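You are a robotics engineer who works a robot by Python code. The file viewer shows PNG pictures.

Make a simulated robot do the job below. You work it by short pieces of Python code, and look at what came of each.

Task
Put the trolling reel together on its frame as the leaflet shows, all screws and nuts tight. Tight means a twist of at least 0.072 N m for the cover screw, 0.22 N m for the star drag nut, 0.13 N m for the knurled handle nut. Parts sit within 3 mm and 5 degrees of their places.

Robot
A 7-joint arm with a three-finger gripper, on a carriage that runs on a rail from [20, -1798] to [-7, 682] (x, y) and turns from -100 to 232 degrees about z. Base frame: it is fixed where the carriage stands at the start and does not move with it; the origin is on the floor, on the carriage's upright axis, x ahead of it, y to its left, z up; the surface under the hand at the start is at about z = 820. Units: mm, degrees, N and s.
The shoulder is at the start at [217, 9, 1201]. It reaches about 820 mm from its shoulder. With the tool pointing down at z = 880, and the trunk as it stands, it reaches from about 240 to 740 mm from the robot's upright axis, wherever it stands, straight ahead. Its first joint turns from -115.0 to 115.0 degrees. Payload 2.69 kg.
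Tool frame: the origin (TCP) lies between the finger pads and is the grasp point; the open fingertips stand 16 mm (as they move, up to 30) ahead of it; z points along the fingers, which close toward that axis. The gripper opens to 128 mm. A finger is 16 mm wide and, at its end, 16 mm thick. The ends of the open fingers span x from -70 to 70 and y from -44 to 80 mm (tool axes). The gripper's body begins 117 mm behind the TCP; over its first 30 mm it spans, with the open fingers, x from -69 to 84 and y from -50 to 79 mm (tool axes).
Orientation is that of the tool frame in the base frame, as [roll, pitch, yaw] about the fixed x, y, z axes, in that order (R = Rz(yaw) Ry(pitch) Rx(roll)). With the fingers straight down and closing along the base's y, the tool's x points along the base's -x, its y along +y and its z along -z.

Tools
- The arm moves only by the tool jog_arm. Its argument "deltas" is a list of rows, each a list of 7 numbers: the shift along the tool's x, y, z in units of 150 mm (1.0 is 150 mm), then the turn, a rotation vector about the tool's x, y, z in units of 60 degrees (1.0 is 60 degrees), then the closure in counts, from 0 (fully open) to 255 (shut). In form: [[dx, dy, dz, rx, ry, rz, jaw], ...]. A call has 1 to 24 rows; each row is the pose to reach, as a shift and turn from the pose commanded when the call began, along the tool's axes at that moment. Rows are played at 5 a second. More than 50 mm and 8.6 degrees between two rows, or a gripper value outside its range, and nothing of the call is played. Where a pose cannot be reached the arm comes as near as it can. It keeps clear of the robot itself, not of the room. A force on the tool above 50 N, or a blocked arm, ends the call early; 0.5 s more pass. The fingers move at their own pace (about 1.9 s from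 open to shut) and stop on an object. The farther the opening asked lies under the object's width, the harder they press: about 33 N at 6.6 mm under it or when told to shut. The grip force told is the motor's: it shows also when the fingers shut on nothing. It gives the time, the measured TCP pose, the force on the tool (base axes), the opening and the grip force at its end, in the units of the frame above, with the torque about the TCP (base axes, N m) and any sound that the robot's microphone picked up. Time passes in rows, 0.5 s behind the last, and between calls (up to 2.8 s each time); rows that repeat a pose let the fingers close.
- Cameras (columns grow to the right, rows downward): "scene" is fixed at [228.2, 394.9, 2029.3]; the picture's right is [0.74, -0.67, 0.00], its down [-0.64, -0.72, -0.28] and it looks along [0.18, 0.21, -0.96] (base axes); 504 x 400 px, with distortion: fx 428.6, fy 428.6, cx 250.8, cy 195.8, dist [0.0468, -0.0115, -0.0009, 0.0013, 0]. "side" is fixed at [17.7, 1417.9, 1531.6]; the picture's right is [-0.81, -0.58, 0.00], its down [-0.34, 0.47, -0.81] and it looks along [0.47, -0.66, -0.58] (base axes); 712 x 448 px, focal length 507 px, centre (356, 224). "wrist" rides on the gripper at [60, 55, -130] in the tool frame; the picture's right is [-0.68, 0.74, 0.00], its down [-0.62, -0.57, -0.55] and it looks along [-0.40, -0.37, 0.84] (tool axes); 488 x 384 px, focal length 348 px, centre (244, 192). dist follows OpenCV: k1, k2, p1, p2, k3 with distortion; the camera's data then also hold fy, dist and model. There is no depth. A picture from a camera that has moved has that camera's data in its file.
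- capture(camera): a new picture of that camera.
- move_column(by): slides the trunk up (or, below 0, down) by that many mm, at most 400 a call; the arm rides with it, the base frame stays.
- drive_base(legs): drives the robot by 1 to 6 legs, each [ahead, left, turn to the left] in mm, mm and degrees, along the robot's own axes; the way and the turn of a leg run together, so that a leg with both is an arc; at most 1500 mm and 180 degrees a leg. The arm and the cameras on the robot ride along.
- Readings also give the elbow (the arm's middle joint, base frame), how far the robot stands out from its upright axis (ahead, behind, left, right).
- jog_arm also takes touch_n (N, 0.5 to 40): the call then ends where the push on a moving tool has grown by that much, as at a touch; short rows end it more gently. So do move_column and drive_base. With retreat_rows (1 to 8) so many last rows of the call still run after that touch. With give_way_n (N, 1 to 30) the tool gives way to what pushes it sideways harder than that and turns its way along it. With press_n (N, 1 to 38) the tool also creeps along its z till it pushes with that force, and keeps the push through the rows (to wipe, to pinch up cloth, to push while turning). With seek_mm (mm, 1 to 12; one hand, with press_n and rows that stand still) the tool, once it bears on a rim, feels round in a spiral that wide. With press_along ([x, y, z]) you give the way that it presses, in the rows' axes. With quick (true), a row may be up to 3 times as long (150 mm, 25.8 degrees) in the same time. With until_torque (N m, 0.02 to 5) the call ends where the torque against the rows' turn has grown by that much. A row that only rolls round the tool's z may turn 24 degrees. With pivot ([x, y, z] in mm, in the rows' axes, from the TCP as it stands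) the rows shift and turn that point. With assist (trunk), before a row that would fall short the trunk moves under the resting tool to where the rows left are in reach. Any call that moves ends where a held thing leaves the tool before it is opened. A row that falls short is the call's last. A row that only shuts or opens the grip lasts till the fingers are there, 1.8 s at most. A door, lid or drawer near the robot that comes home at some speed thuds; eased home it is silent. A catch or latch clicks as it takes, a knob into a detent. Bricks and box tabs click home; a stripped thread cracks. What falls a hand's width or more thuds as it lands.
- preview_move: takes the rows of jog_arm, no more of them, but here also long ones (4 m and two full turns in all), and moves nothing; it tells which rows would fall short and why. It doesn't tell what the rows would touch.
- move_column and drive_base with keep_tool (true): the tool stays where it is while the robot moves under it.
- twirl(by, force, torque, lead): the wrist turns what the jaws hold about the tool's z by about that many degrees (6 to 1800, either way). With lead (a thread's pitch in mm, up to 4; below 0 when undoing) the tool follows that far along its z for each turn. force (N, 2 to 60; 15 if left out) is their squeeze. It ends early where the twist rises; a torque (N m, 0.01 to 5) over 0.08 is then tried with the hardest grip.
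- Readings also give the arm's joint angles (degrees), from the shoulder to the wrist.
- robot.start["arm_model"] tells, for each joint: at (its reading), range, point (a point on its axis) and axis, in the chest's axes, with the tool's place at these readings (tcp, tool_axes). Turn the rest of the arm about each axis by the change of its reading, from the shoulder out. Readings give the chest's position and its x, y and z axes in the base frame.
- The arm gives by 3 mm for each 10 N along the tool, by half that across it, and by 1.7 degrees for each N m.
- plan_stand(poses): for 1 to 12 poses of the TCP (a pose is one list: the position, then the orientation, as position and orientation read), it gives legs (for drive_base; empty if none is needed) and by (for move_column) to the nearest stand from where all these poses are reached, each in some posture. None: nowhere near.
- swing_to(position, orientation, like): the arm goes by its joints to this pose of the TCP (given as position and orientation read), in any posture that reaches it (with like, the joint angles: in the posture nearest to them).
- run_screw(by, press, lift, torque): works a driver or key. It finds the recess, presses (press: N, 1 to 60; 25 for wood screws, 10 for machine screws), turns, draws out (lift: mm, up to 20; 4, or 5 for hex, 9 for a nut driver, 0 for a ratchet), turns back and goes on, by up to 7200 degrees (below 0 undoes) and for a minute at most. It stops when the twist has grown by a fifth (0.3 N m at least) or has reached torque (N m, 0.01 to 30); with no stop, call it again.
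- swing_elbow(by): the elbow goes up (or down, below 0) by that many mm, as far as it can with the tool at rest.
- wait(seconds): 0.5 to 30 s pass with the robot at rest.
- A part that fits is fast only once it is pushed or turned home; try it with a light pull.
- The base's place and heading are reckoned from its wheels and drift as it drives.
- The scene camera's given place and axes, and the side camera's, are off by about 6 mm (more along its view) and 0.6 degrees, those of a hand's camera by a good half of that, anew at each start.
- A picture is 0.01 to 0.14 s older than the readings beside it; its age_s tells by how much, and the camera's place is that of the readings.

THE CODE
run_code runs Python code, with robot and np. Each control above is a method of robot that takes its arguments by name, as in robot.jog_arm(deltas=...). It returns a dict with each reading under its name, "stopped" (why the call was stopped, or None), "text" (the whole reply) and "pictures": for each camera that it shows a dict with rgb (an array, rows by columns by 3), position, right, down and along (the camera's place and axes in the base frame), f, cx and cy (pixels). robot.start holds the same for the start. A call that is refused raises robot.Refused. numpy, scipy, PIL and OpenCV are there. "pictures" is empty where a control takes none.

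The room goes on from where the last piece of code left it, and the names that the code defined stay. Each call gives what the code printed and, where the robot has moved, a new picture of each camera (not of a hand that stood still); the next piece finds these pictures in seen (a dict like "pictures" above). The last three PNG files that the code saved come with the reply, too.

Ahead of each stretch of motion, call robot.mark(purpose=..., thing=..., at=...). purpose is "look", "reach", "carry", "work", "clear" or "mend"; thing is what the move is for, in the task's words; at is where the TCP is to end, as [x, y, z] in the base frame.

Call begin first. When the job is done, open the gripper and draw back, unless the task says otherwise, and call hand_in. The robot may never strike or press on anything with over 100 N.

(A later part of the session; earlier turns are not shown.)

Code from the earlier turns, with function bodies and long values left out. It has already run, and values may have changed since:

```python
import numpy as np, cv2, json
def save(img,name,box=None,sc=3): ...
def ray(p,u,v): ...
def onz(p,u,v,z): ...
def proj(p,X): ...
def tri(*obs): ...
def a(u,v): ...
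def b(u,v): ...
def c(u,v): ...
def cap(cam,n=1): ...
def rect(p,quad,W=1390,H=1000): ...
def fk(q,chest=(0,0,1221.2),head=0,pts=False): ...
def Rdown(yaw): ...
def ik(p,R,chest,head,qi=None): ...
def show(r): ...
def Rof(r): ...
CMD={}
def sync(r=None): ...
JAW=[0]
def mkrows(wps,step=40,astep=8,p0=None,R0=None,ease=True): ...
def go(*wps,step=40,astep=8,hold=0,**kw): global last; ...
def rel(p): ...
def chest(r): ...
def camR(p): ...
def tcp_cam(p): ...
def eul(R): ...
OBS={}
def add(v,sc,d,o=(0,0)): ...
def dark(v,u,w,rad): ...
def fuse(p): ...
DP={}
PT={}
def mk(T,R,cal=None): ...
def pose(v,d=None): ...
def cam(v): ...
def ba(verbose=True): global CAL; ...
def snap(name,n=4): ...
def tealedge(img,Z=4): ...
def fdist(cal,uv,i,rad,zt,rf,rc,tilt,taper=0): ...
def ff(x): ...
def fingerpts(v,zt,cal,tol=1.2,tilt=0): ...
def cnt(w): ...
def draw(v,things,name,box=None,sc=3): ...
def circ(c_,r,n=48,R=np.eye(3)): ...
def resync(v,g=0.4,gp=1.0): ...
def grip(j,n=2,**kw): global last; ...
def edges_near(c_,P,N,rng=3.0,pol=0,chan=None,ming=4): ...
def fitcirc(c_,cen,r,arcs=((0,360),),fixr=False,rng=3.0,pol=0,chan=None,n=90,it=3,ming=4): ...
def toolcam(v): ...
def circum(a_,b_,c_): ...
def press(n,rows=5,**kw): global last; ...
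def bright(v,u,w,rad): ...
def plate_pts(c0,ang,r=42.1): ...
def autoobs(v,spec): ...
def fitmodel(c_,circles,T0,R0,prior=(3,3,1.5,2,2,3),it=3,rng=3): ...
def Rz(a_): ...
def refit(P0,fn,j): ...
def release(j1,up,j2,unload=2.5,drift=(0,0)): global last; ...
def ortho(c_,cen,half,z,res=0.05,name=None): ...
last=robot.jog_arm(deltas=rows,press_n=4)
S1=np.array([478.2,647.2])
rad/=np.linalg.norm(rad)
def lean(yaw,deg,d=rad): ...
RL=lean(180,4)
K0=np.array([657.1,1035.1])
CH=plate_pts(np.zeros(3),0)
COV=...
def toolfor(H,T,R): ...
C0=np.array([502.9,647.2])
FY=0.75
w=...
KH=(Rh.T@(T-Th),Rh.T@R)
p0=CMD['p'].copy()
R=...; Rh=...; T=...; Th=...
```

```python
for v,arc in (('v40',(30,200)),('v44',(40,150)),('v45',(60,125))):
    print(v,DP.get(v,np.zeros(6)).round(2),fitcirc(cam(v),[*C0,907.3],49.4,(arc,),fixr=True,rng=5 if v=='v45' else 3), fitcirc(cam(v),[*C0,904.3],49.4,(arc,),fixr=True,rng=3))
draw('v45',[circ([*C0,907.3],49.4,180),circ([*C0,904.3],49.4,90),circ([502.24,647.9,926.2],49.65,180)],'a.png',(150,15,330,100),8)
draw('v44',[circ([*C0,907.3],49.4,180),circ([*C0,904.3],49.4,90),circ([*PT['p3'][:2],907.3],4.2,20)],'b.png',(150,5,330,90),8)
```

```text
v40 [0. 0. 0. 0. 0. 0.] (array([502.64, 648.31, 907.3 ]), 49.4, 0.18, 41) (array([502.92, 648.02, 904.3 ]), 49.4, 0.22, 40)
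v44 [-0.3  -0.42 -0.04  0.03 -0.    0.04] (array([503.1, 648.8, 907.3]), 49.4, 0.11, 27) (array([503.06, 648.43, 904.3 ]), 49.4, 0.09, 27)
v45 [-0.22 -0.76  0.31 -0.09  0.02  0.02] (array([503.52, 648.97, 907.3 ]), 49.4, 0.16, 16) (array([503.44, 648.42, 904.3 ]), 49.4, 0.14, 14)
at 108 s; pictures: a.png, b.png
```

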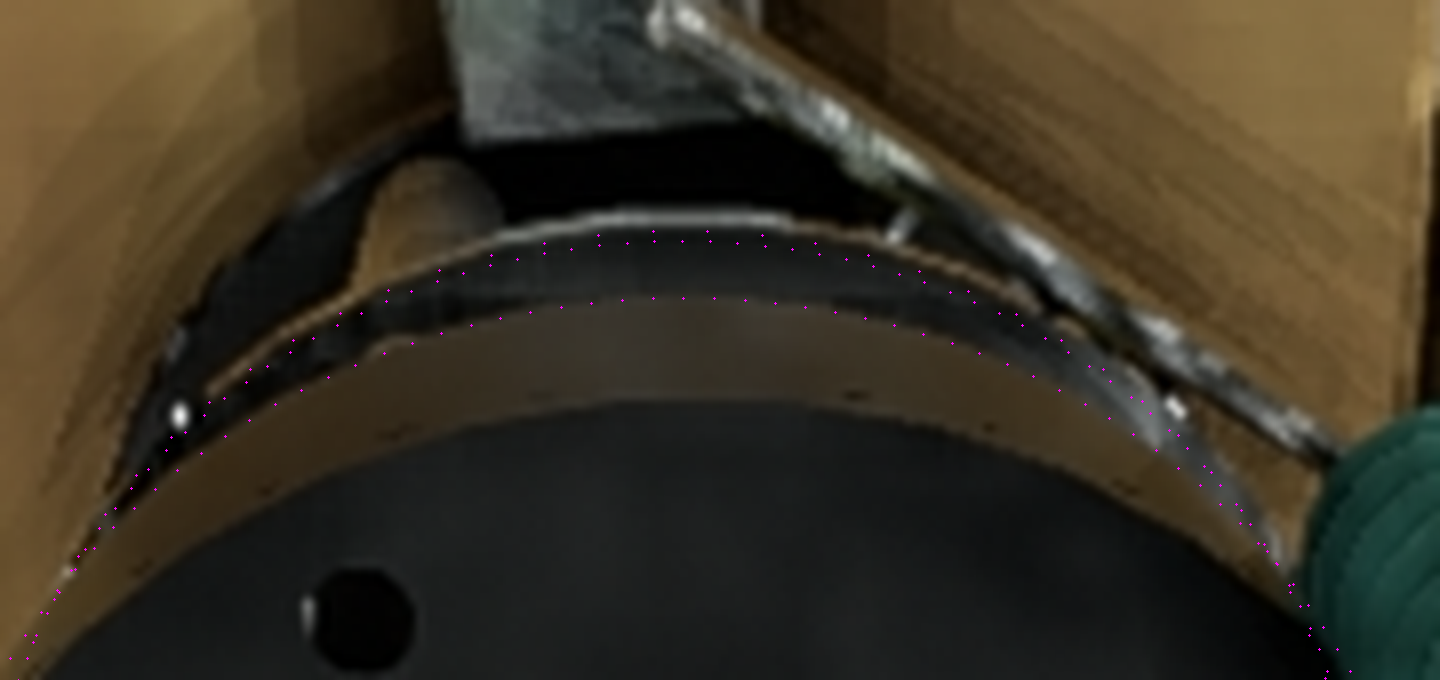

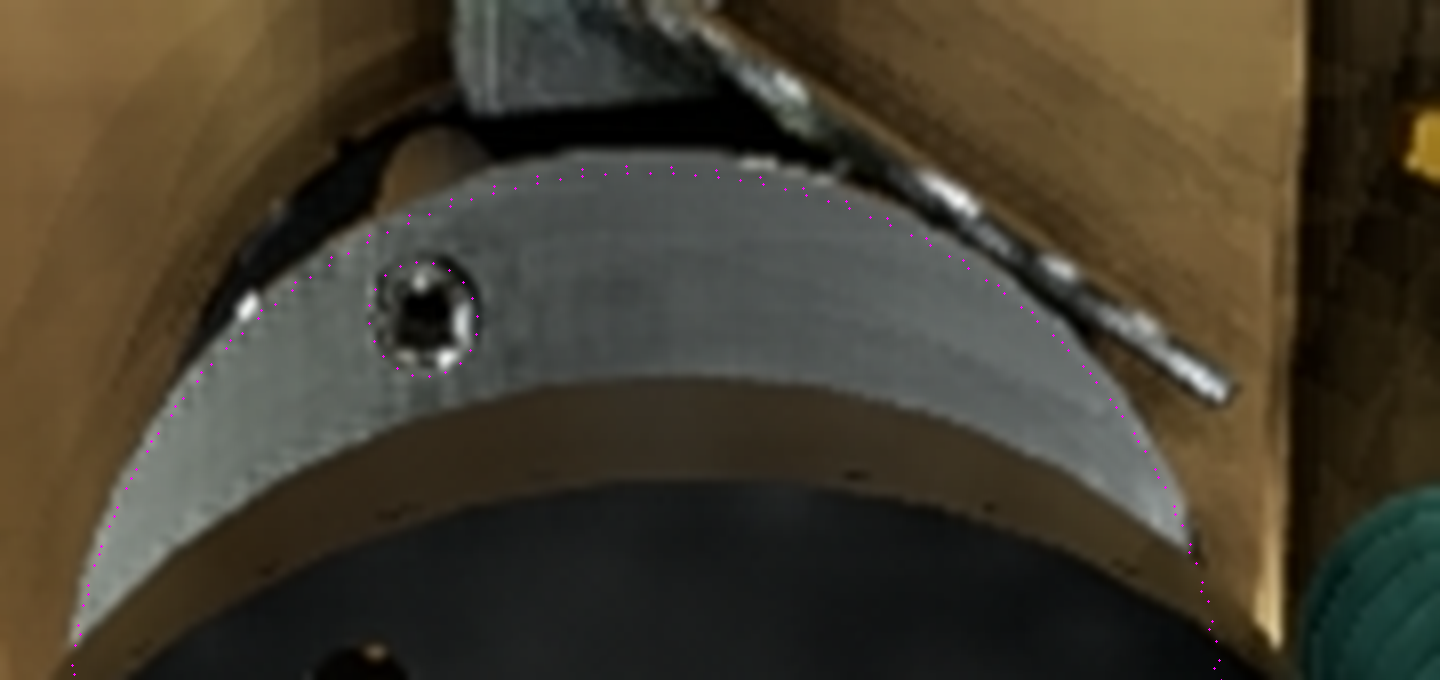

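```python
p0=CMD['p'].copy()
go((p0+[0.7,0,-4],CMD['R']),(p0+[0.7,0,-25],CMD['R']),step=2.5,touch_n=4)
p=snap('v46'); autoobs('v46',{'star':10,'h1':4,'h2':4}); ba(False)
Th,Rh=pose('v46'); T,R=fitmodel(cam('v46'),COV,Th+Rh@KH[0],Rh@KH[1]); print(T,eul(R))
draw('v46',[circ([*C0,904.3],49.65,90),np.array([[*S1,z] for z in range(947,965,4)])],'a.png',(100,20,380,280),4.5)
save(cap('side',3)['rgb'],'b.png',(330,170,430,280),9)
```

```text
{'stopped': "stopped in row 11: the force on the tool changed by as much as was asked; the commanded pose now lies on the row's line, as far along as the tool got", 'time_s': 110.5, 'position': [501.3, 647.9, 940.4], 'orientation': [178.2, 3.4, 129.5], 'wrist_force': [0.0, 1.4, 0.2], 'torque': [-0.01, -0.04, 0.0], 'gripper_width': 99.6, 'grasp_force': 31.6, 'joint angles': [-17.3, 61.5, 26.0, 111.9, -11.2, 44.4, 14.5]}
    ["joints allow a turn about the tool's z of: [160.0, -200.0]", "stopped in row 11: the force on the tool changed by as much as was asked; the commanded pose now lies on the row's line, as far along as the tool got"]
v46 cam-tcp [502.87 647.61 940.22] [178.12   3.45 129.54] | fk [501.15 648.85 940.37] [178.08   3.41 129.34] | cmd [501.3 647.9 940.4] [178.2   3.4 129.5]
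   fused [501.77 648.12 940.33] [178.13   3.42 129.46] w 99.6
star -0.51 -0.08; h1 -0.27 -0.44; h2 -0.08 -0.45; 
CAL [-1.01  4.82 -2.6  -0.23 -0.07 -0.03] sd [0.28 0.25 1.2  0.07 0.05 0.03]
  fit [-0.07 -0.05 -0.17 -0.06 -0.17 -0.05] sd [0.04 0.06 0.12 0.13 0.12 0.09] med 0.14
[503.21919195 647.81959562 928.03434174] [-0.07  0.01  0.63]
at 111 s; pictures: scene, wrist, side, a.png, b.png
```

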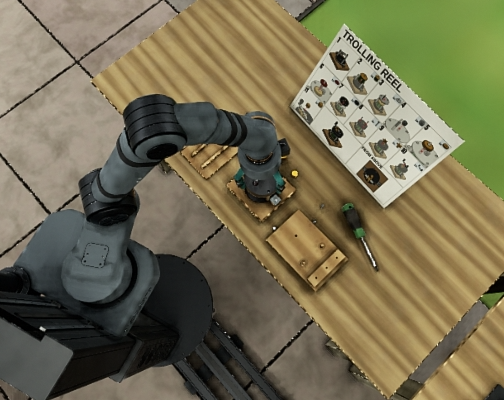

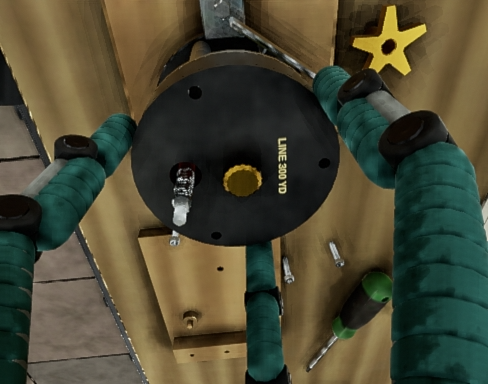

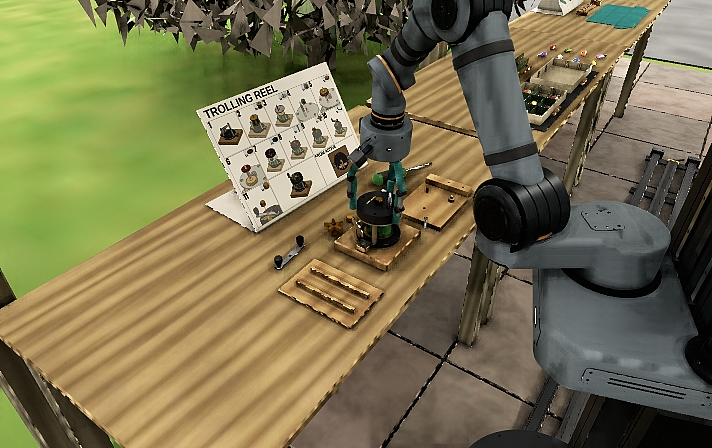

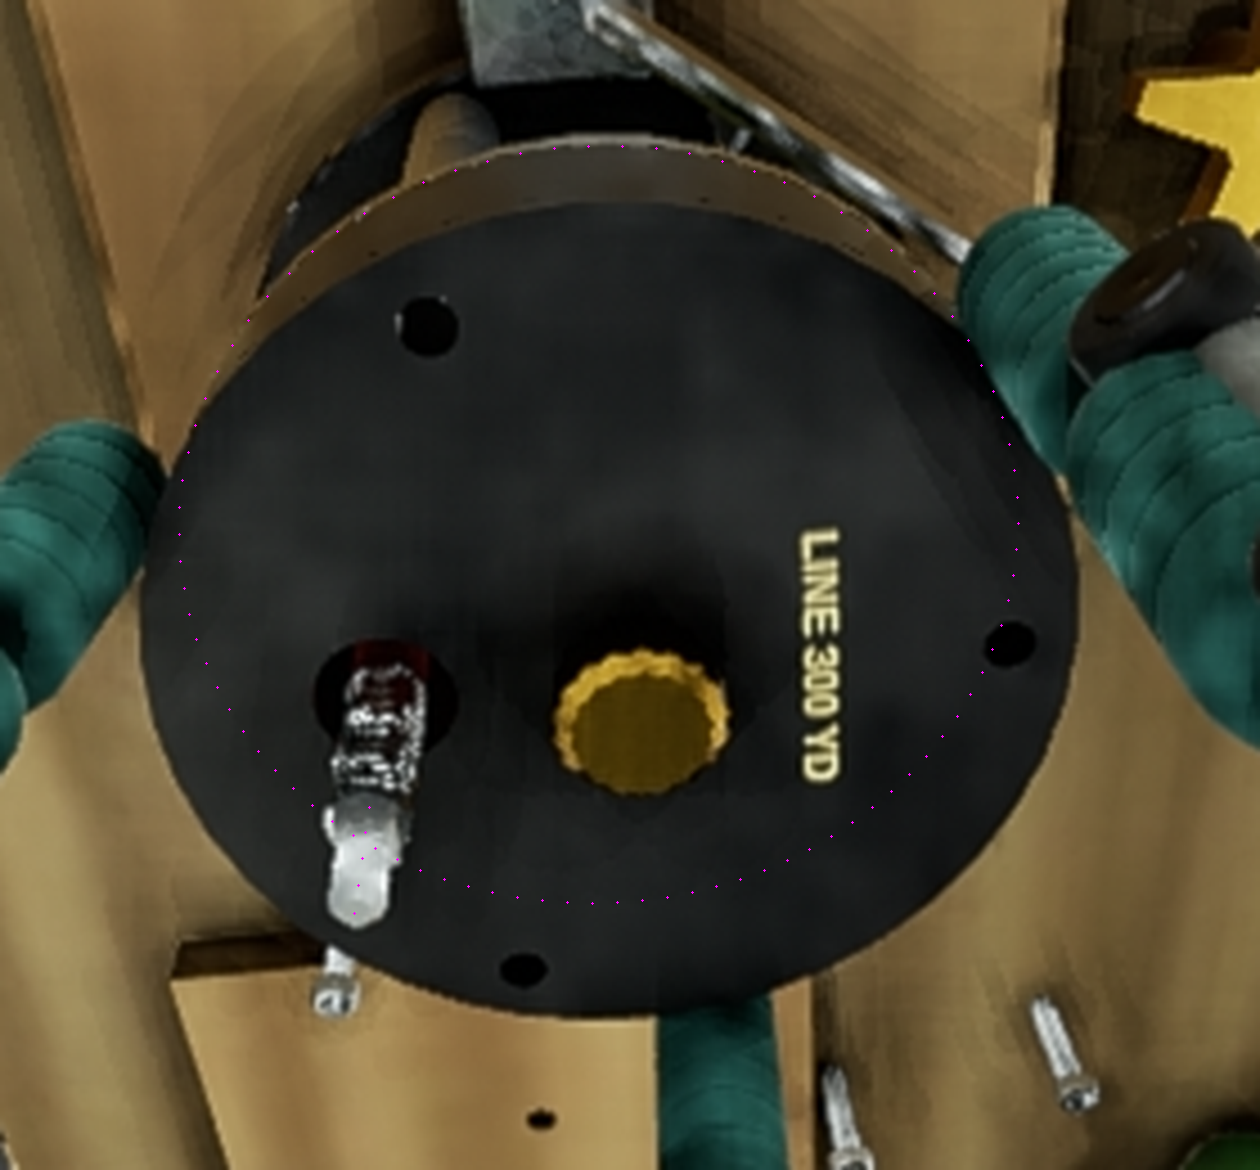

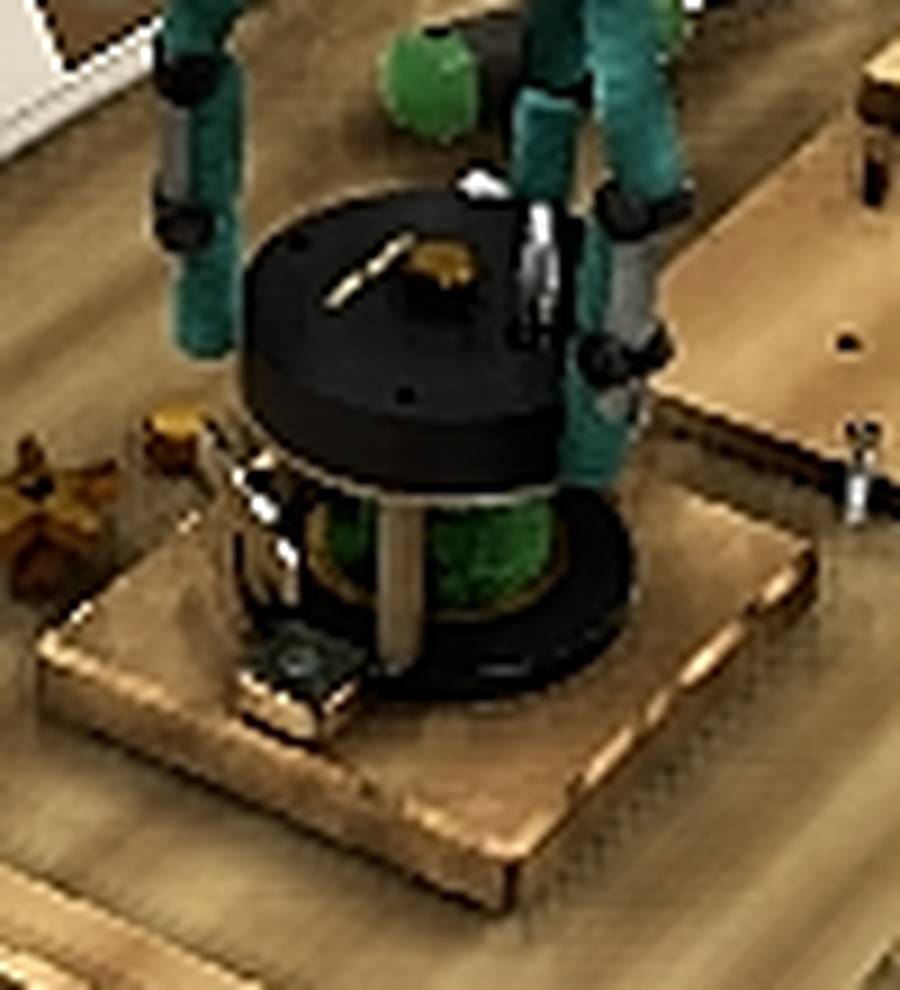

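```python
robot.mark(purpose='work',thing='cover',at=[501.5,648,939.5])
press(14,7,press_along=[float(x) for x in CMD['R'].T@np.array([0,0,-1.])])
p=snap('v47'); autoobs('v47',{'star':10,'h1':4,'h2':4}); ba(False)
Th,Rh=pose('v47'); T,R=fitmodel(cam('v47'),COV,Th+Rh@KH[0],Rh@KH[1]); print(T,eul(R))
draw('v47',[],'a.png',(130,25,330,120),7)
```

```text
{'stopped': None, 'time_s': 112.1, 'position': [501.4, 647.8, 940.3], 'orientation': [178.0, 3.4, 129.5], 'wrist_force': [2.2, -0.7, 16.5], 'torque': [0.51, 0.24, 0.09], 'gripper_width': 99.6, 'grasp_force': 31.7, 'joint angles': [-17.3, 61.3, 26.2, 111.7, -11.2, 44.4, 14.5]}
    ['mean force: [0.75, 0.05, 11.89]', "joints allow a turn about the tool's z of: [160.0, -200.0]"]
v47 cam-tcp [502.92 647.6  940.16] [178.08   3.44 129.54] | fk [501.43 648.7  940.32] [178.08   3.41 129.54] | cmd [501.4 647.8 940.3] [178.    3.4 129.5]
   fused [501.92 648.04 940.26] [178.05   3.42 129.53] w 99.6
star 0.06 -0.25; h1 -0.1 -0.5; h2 0.02 -0.41; 
CAL [-0.99  4.82 -2.57 -0.23 -0.07 -0.03] sd [0.28 0.24 1.2  0.07 0.05 0.03]
  fit [-0.1  -0.04 -0.09 -0.1  -0.31 -0.03] sd [0.04 0.06 0.11 0.12 0.12 0.09] med 0.13
[503.16709726 647.67081701 927.95807996] [-0.06 -0.17  0.72]
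at 112 s; pictures: scene, wrist, side, a.png
```

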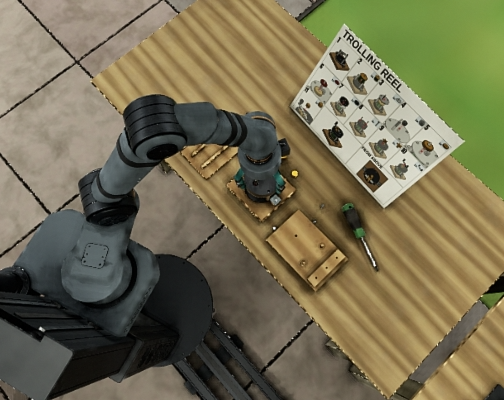

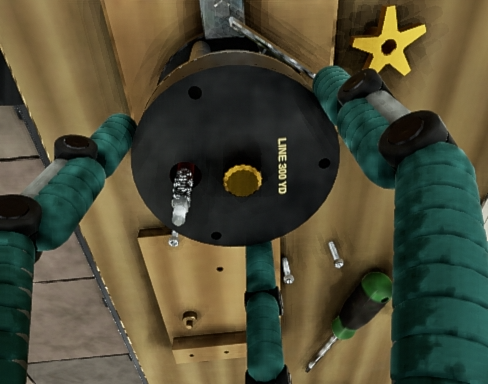

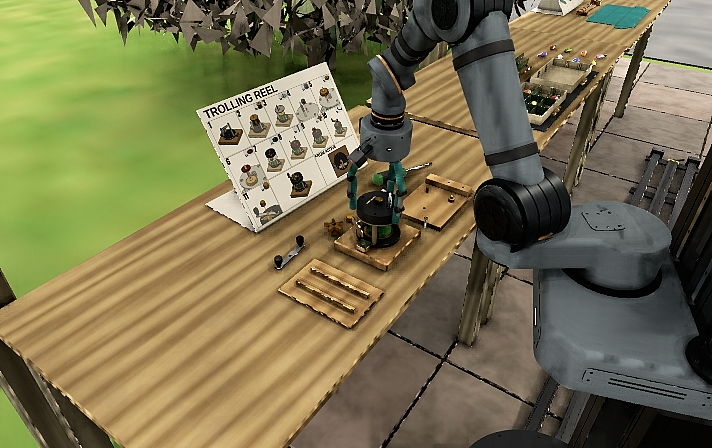

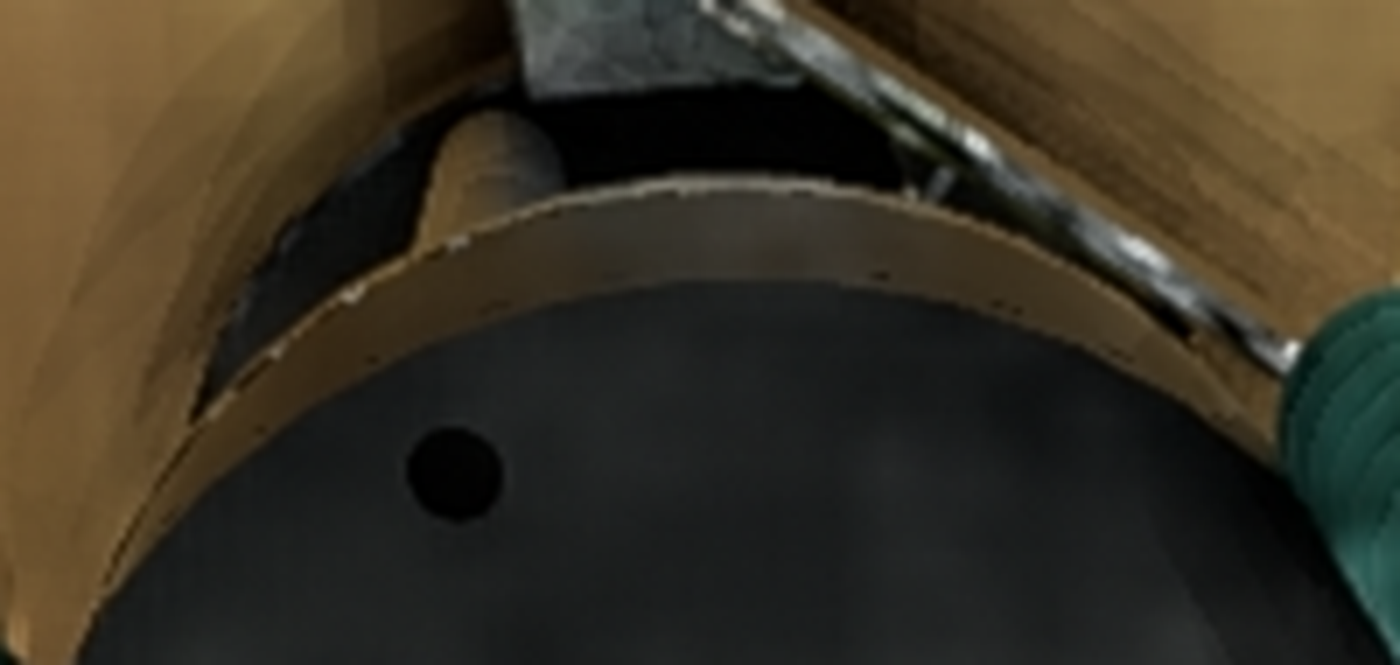

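```python
robot.mark(purpose='clear',thing='cover',at=[501.5,648,1000])
def release(j1,up,j2,unload=2.5):
    global last
    u=CMD['R'].T@np.array([0,0,1.])/150
    hs=[(unload,JAW[0]),(unload,j1),(unload+1,j1),(unload+8,j1)]
    n=int(np.ceil((up-unload-8)/25)); hs+=[(unload+8+(up-unload-8)*(i+1)/n,j1+(j2-j1)*(i+1)/n) for i in range(n)]
    last=robot.jog_arm(deltas=[[*map(float,u*h),0,0,0,float(j)] for h,j in hs]); show(last); JAW[0]=j2; sync()
release(36,64,36,unload=4)
p=snap('v48'); CMD['p']=p['F'][0].copy(); autoobs('v48',{'star':9,'h1':4,'h2':4}); ba(False)
T,R=fitmodel(cam('v48'),COV,np.array([*C0,928]),Rz(FY)); print(T,eul(R)); KP=(T,R)
draw('v48',[circ(T+R@np.array(cc[0]),cc[1],cc[3],R) for cc in COV],'a.png',(120,0,380,260),5)
for k in ('sA','sB','sC'): print(k,PT[k].round(2))
```

```text
{'stopped': None, 'time_s': 114.2, 'position': [500.7, 647.3, 1000.8], 'orientation': [178.1, 3.4, 129.4], 'wrist_force': [-0.3, -0.3, 0.5], 'torque': [0.01, 0.03, -0.02], 'gripper_width': 109.9, 'grasp_force': 0.1, 'joint angles': [-14.5, 58.1, 18.3, 107.8, -15.4, 58.4, 11.1]}
    ["joints allow a turn about the tool's z of: [160.0, -200.0]"]
v48 cam-tcp [500.64 647.11 999.34] [178.22   3.31 129.43] | fk [502.12 647.21 999.41] [178.08   3.43 129.38] | cmd [ 500.7  647.3 1000.8] [178.1   3.4 129.4]
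   fused [501.15 647.21 999.85] [178.13   3.38 129.4 ] w 109.9
star -0.41 0.77; h1 -0.04 -0.04; h2 0.03 -0.02; 
CAL [-1.    4.83 -2.61 -0.23 -0.07 -0.03] sd [0.28 0.24 1.19 0.07 0.05 0.03]
  fit [ 0.32  0.15  0.03 -0.06 -0.01  0.05] sd [0.04 0.06 0.18 0.21 0.19 0.1 ] med 0.13
[503.22061356 647.35310938 928.03253636] [-0.06 -0.01  0.8 ]
sA [445.2  532.96 848.09]
sB [592.14 489.08 848.78]
sC [545.71 472.33 848.5 ]
at 114 s; pictures: scene, wrist, side, a.png
```

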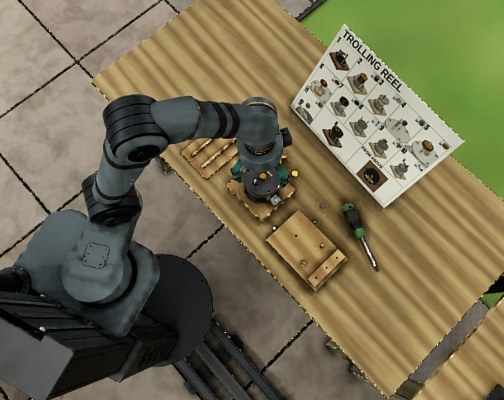

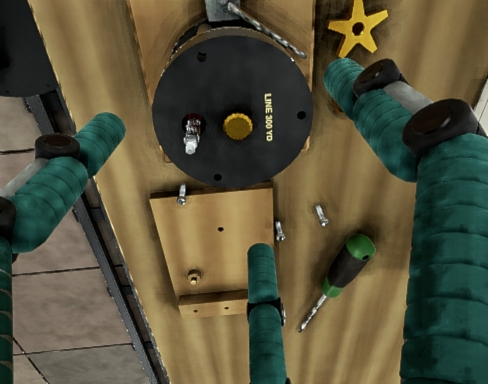

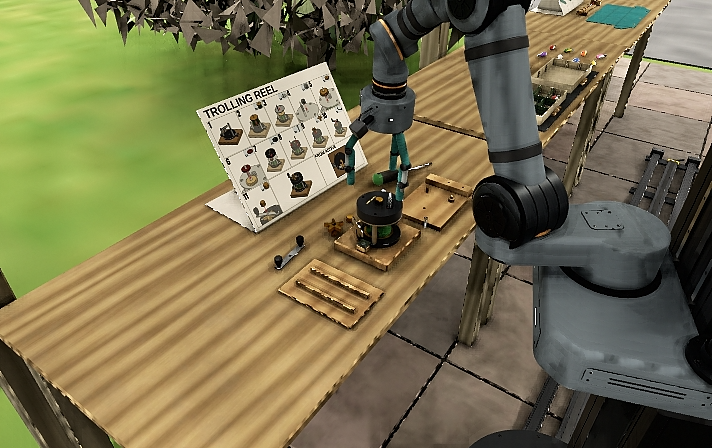

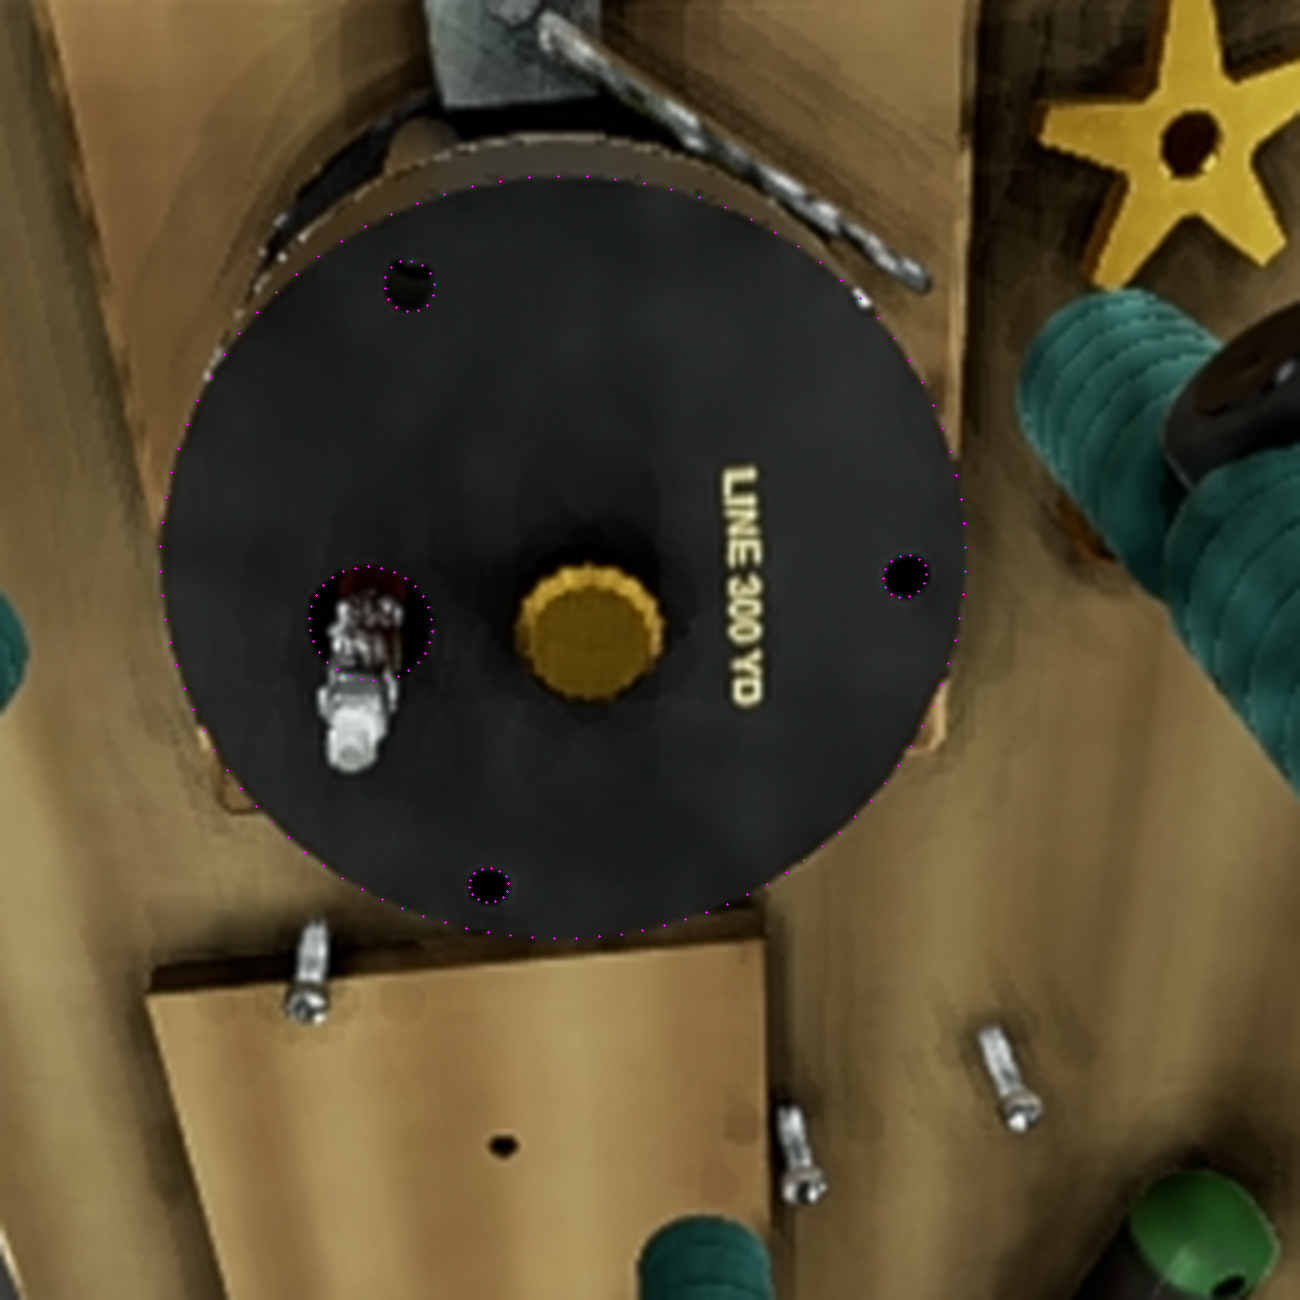

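```python
robot.mark(purpose='reach',thing='cover screw',at=[445.2,533,870])
A0=PT['sA'][:2].copy()
go(([465,570,995],140,130),([*A0,925],150,200),([*A0,888],150,208),step=28)
p=snap('v49'); autoobs('v49',{'bhole':8,'h1':5}); ba(False); print(pose('v49')[0])
draw('v49',[circ([*A0,848],4.5,16),circ([*A0,820.5],2.5,12)],'a.png',(195,95,285,185),12)
```

```text
{'stopped': None, 'time_s': 116.8, 'position': [445.7, 532.5, 887.4], 'orientation': [-179.9, 0.2, 150.0], 'wrist_force': [0.0, 0.2, 1.2], 'torque': [-0.01, 0.0, -0.01], 'gripper_width': 23.1, 'grasp_force': 0.3, 'joint angles': [-2.4, 64.4, 33.0, 115.9, -9.0, 35.9, -21.5]}
    ["joints allow a turn about the tool's z of: [200.0, -160.0]"]
v49 cam-tcp [444.67 532.9  887.1 ] [179.97   0.22 150.03] | fk [445.79 533.34 886.38] [179.93   0.17 150.01] | cmd [445.2  532.96 888.  ] [180.   0. 150.]
   fused [445.39 532.91 886.96] [180.     0.2  150.01] w 23.1
bhole 6.3 -0.88; h1 0.27 -0.27; 
CAL [-1.08  4.72 -2.55 -0.21 -0.07 -0.03] sd [0.27 0.24 1.2  0.07 0.05 0.03]
[444.70912114 532.0098861  886.80276789]
at 117 s; pictures: scene, wrist, side, a.png
```

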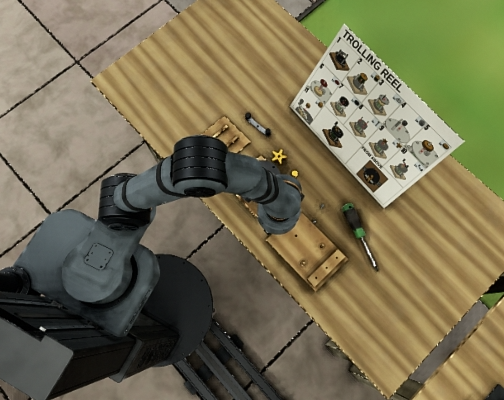

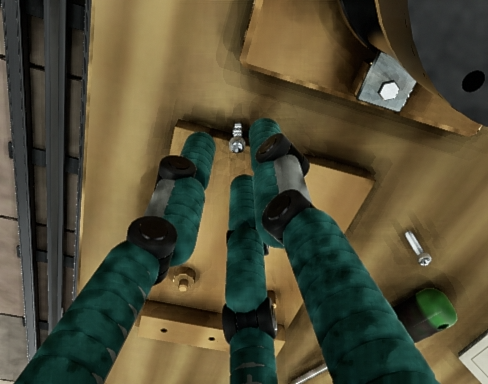

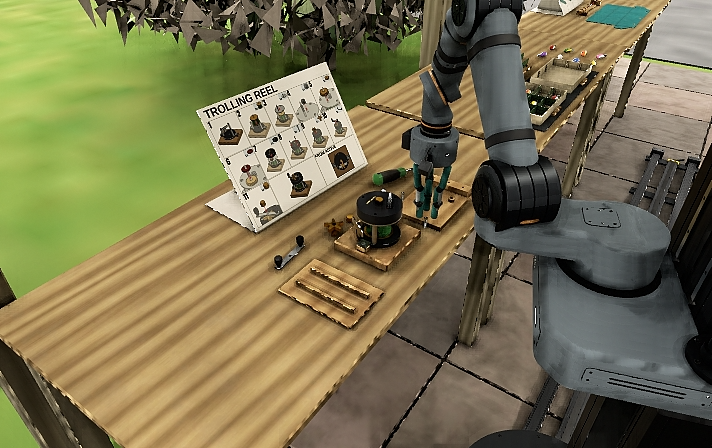

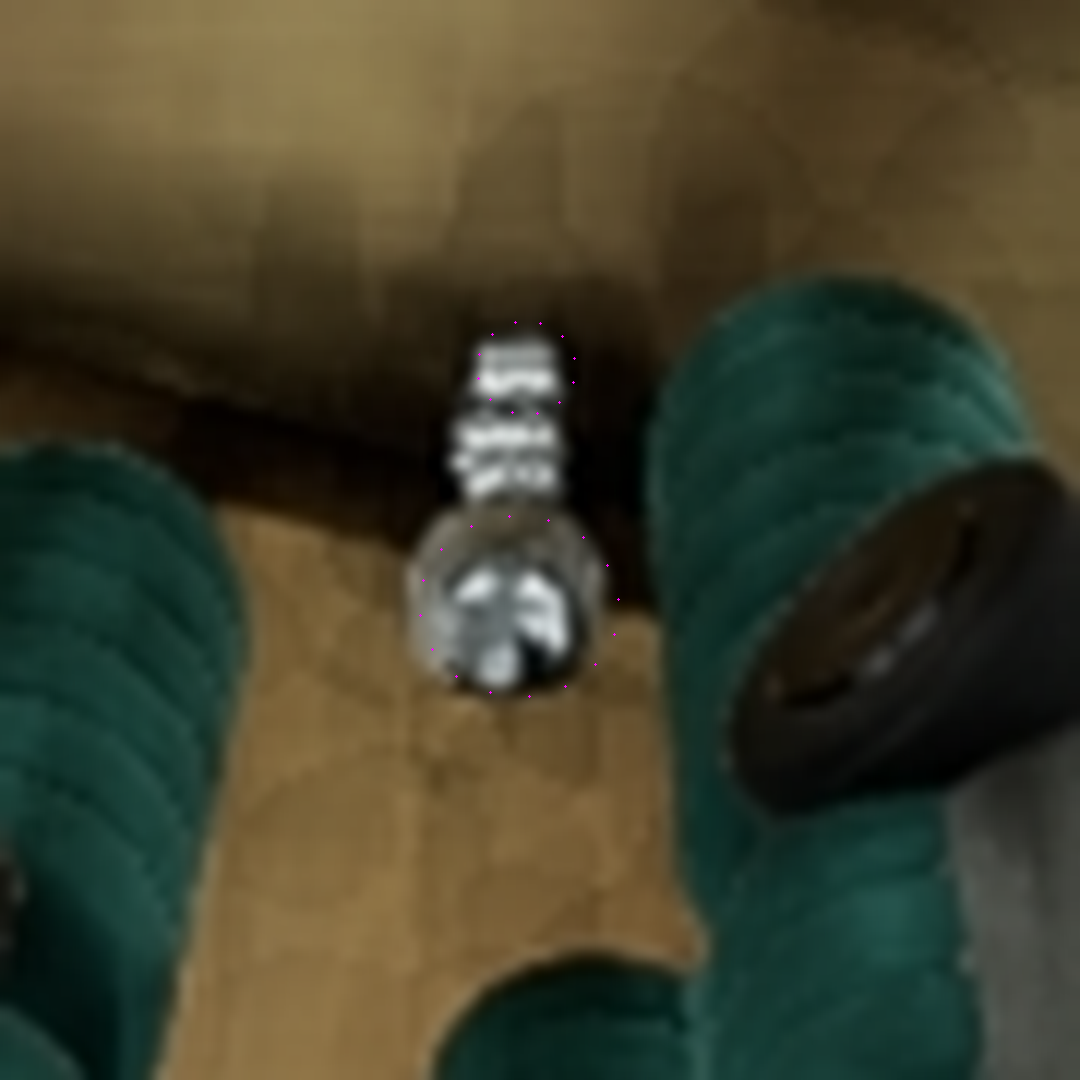

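```python
del OBS[('v49','bhole')]; DP.pop('v49'); autoobs('v49',{'h1':5,'h2':5})
add('v49',12,{'sA':(507,622)},(195,95)); OBS[('v49','sA')][2]=0.4
ba(False); print(pose('v49')[0],PT['sA'])
A0=PT['sA'][:2].copy()
draw('v49',[circ([*A0,z],4.6,24) for z in (844,847.5)]+[circ([*A0,820.5],2.4,12)],'a.png',(215,115,260,160),24)
```

```text
h1 0.41 -0.18; h2 0.19 -0.12; 
CAL [-1.    4.81 -2.61 -0.22 -0.07 -0.03] sd [0.26 0.23 1.19 0.06 0.05 0.03]
[445.23072586 532.87250143 887.06424062] [445.32239178 533.04607124 848.33177054]
at 117 s; pictures: a.png
```

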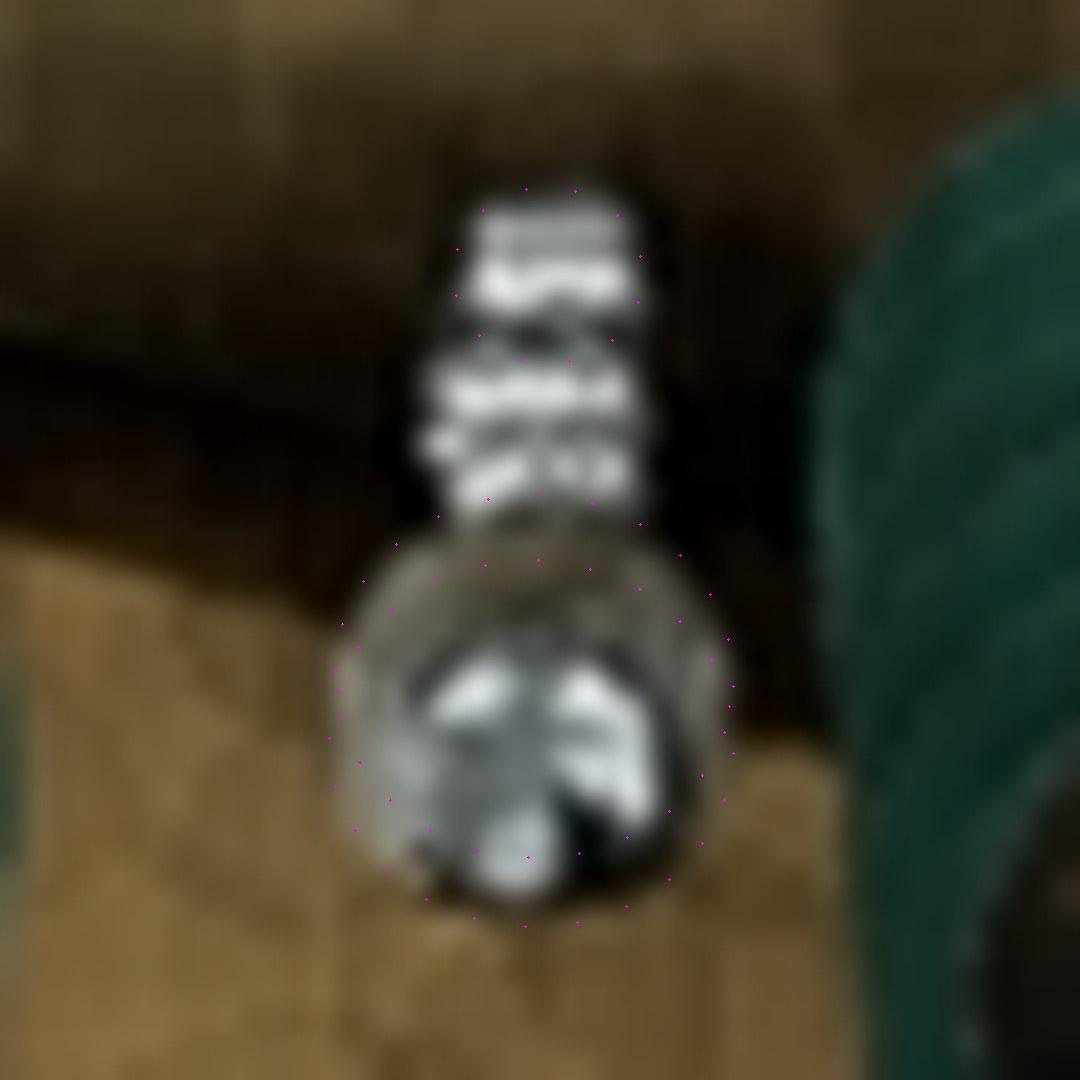

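```python
p0=CMD['p'].copy()
go((p0+[0.1,0.1,-17.8],150,218),step=5)
p=snap('v50'); c_=toolcam('v50'); zz=p['F'][0][2]
def headpos(v,ztop):
    c_=toolcam(v); return fitcirc(c_,[0,0,ztop],4.6,((110,190),(260,340)),fixr=True,rng=3,n=60)
print(headpos('v50',zz-846))
draw(c_,[circ([0,0,zz-z],4.6,24) for z in (845,847)]+[circ([0,0,zz-820.5],2.4,12)],'a.png',(205,120,265,180),18)
```

```text
{'stopped': None, 'time_s': 118.1, 'position': [445.1, 533.2, 868.8], 'orientation': [180.0, 0.1, 150.0], 'wrist_force': [-0.3, 0.5, 0.4], 'torque': [-0.04, 0.0, 0.0], 'gripper_width': 18.9, 'grasp_force': 0.2, 'joint angles': [-2.8, 65.0, 36.1, 116.0, -8.0, 32.3, -20.6]}
    ["joints allow a turn about the tool's z of: [200.0, -160.0]"]
v50 cam-tcp [444.65 533.5  868.84] [179.95   0.08 150.06] | fk [445.28 532.88 867.9 ] [179.9    0.05 149.84] | cmd [445.3  533.06 870.2 ] [180.   0. 150.]
   fused [445.01 533.19 868.51] [179.95   0.08 149.96] w 18.9
(array([ 1.55,  1.9 , 22.51]), 4.6, 0.36, 21)
at 118 s; pictures: scene, wrist, side, a.png
```

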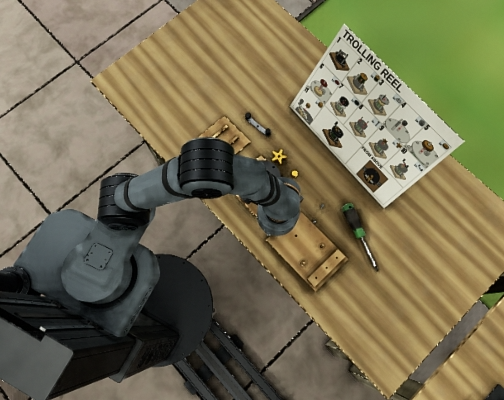

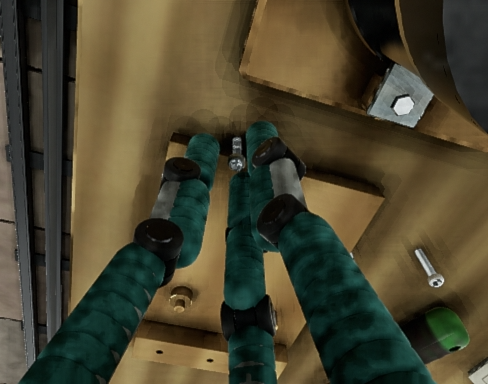

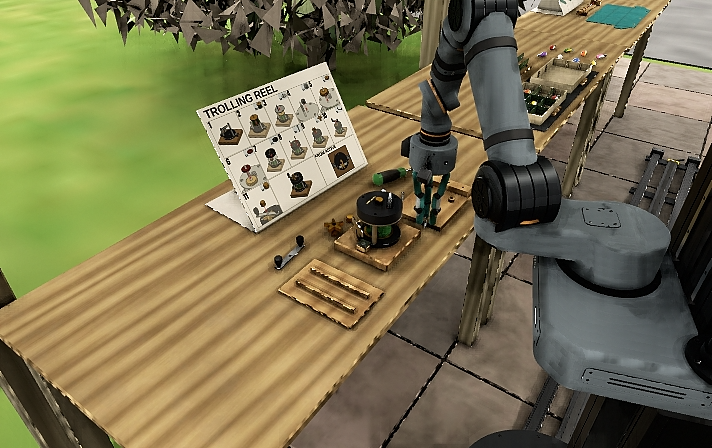

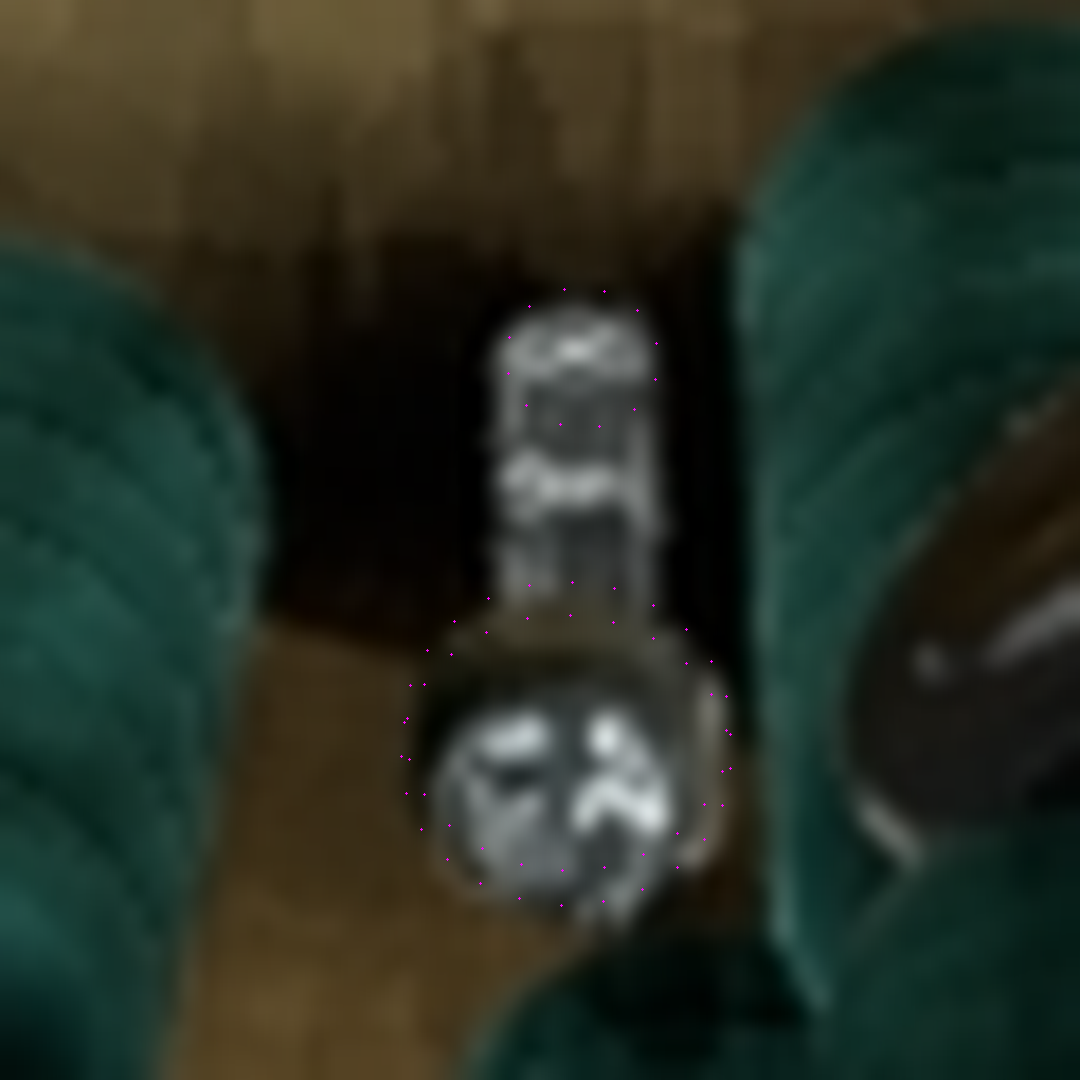

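```python
grip(255,2)
p=snap('v51')
HOLES=[KP[0]+KP[1]@(CH[i]*42.3/42.1) for i in (1,2,3)]; print(np.round(HOLES,2))
Hc=HOLES[2]
robot.mark(purpose='carry',thing='cover screw',at=[float(Hc[0]),float(Hc[1]),957])
CMD['p']=CMD['p']+0.7*(pose('v51')[0]-CMD['p']); p0=CMD['p'].copy()
go((p0+[0,0,30],150),([462,562,985],150),([*Hc[:2],998],150),step=30)
go(([*Hc[:2],983],150),step=6)
p=snap('v52'); c_=toolcam('v52')
draw(toolcam('v51'),[circ([0,0,zz-z],4.6,24) for z in (845,847)]+[circ([0,0,zz-820.5],2.4,12)],'a.png',(205,120,265,180),14)
draw(c_,[circ([0,0,zz-z],4.6,24) for z in (845,847)]+[circ([0,0,zz-820.5],2.4,12)],'b.png',(205,110,265,180),14)
```

```text
{'stopped': None, 'time_s': 119.3, 'position': [445.0, 533.0, 868.8], 'orientation': [180.0, 0.1, 150.0], 'wrist_force': [-0.2, -0.3, -0.1], 'torque': [-0.03, 0.03, -0.01], 'gripper_width': 8.3, 'grasp_force': 33.0, 'joint angles': [-2.8, 65.0, 36.1, 116.0, -8.0, 32.3, -20.6]}
    ['mean force: [0.15, 0.08, -0.05]', "joints allow a turn about the tool's z of: [200.0, -160.0]"]
v51 cam-tcp [444.56 533.39 868.84] [179.95   0.09 150.04] | fk [445.28 532.88 867.9 ] [179.9    0.05 149.84] | cmd [445.3  533.06 870.2 ] [180.   0. 150.]
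   fused [444.95 533.09 868.51] [179.95   0.08 149.96] w 8.3
[[545.52 647.94 928.04]
 [488.2  686.9  927.99]
 [489.31 607.41 928.07]]
{'stopped': None, 'time_s': 121.2, 'position': [490.3, 607.9, 1000.9], 'orientation': [180.0, 0.1, 150.0], 'wrist_force': [0.7, -0.3, -0.5], 'torque': [0.0, 0.01, -0.01], 'gripper_width': 8.3, 'grasp_force': 33.5, 'joint angles': [-4.9, 52.6, 19.3, 106.5, -17.1, 63.4, -14.9]}
    ["joints allow a turn about the tool's z of: [190.0, -170.0]"]
{'stopped': None, 'time_s': 122.5, 'position': [489.1, 606.9, 983.5], 'orientation': [179.9, 0.0, 149.9], 'wrist_force': [-0.7, 0.2, 0.2], 'torque': [0.03, 0.03, 0.01], 'gripper_width': 8.3, 'grasp_force': 33.0, 'joint angles': [-5.6, 53.6, 20.6, 108.3, -15.9, 59.6, -14.2]}
    ["joints allow a turn about the tool's z of: [190.0, -170.0]"]
v52 cam-tcp [489.86 606.91 984.07] [179.99   0.17 150.04] | fk [490.2  607.91 983.51] [179.93   0.12 150.05] | cmd [489.31 607.41 983.  ] [180.   0. 150.]
   fused [489.72 607.24 983.69] [179.94   0.1  150.  ] w 8.3
at 122 s; pictures: scene, wrist, side, a.png, b.png
```

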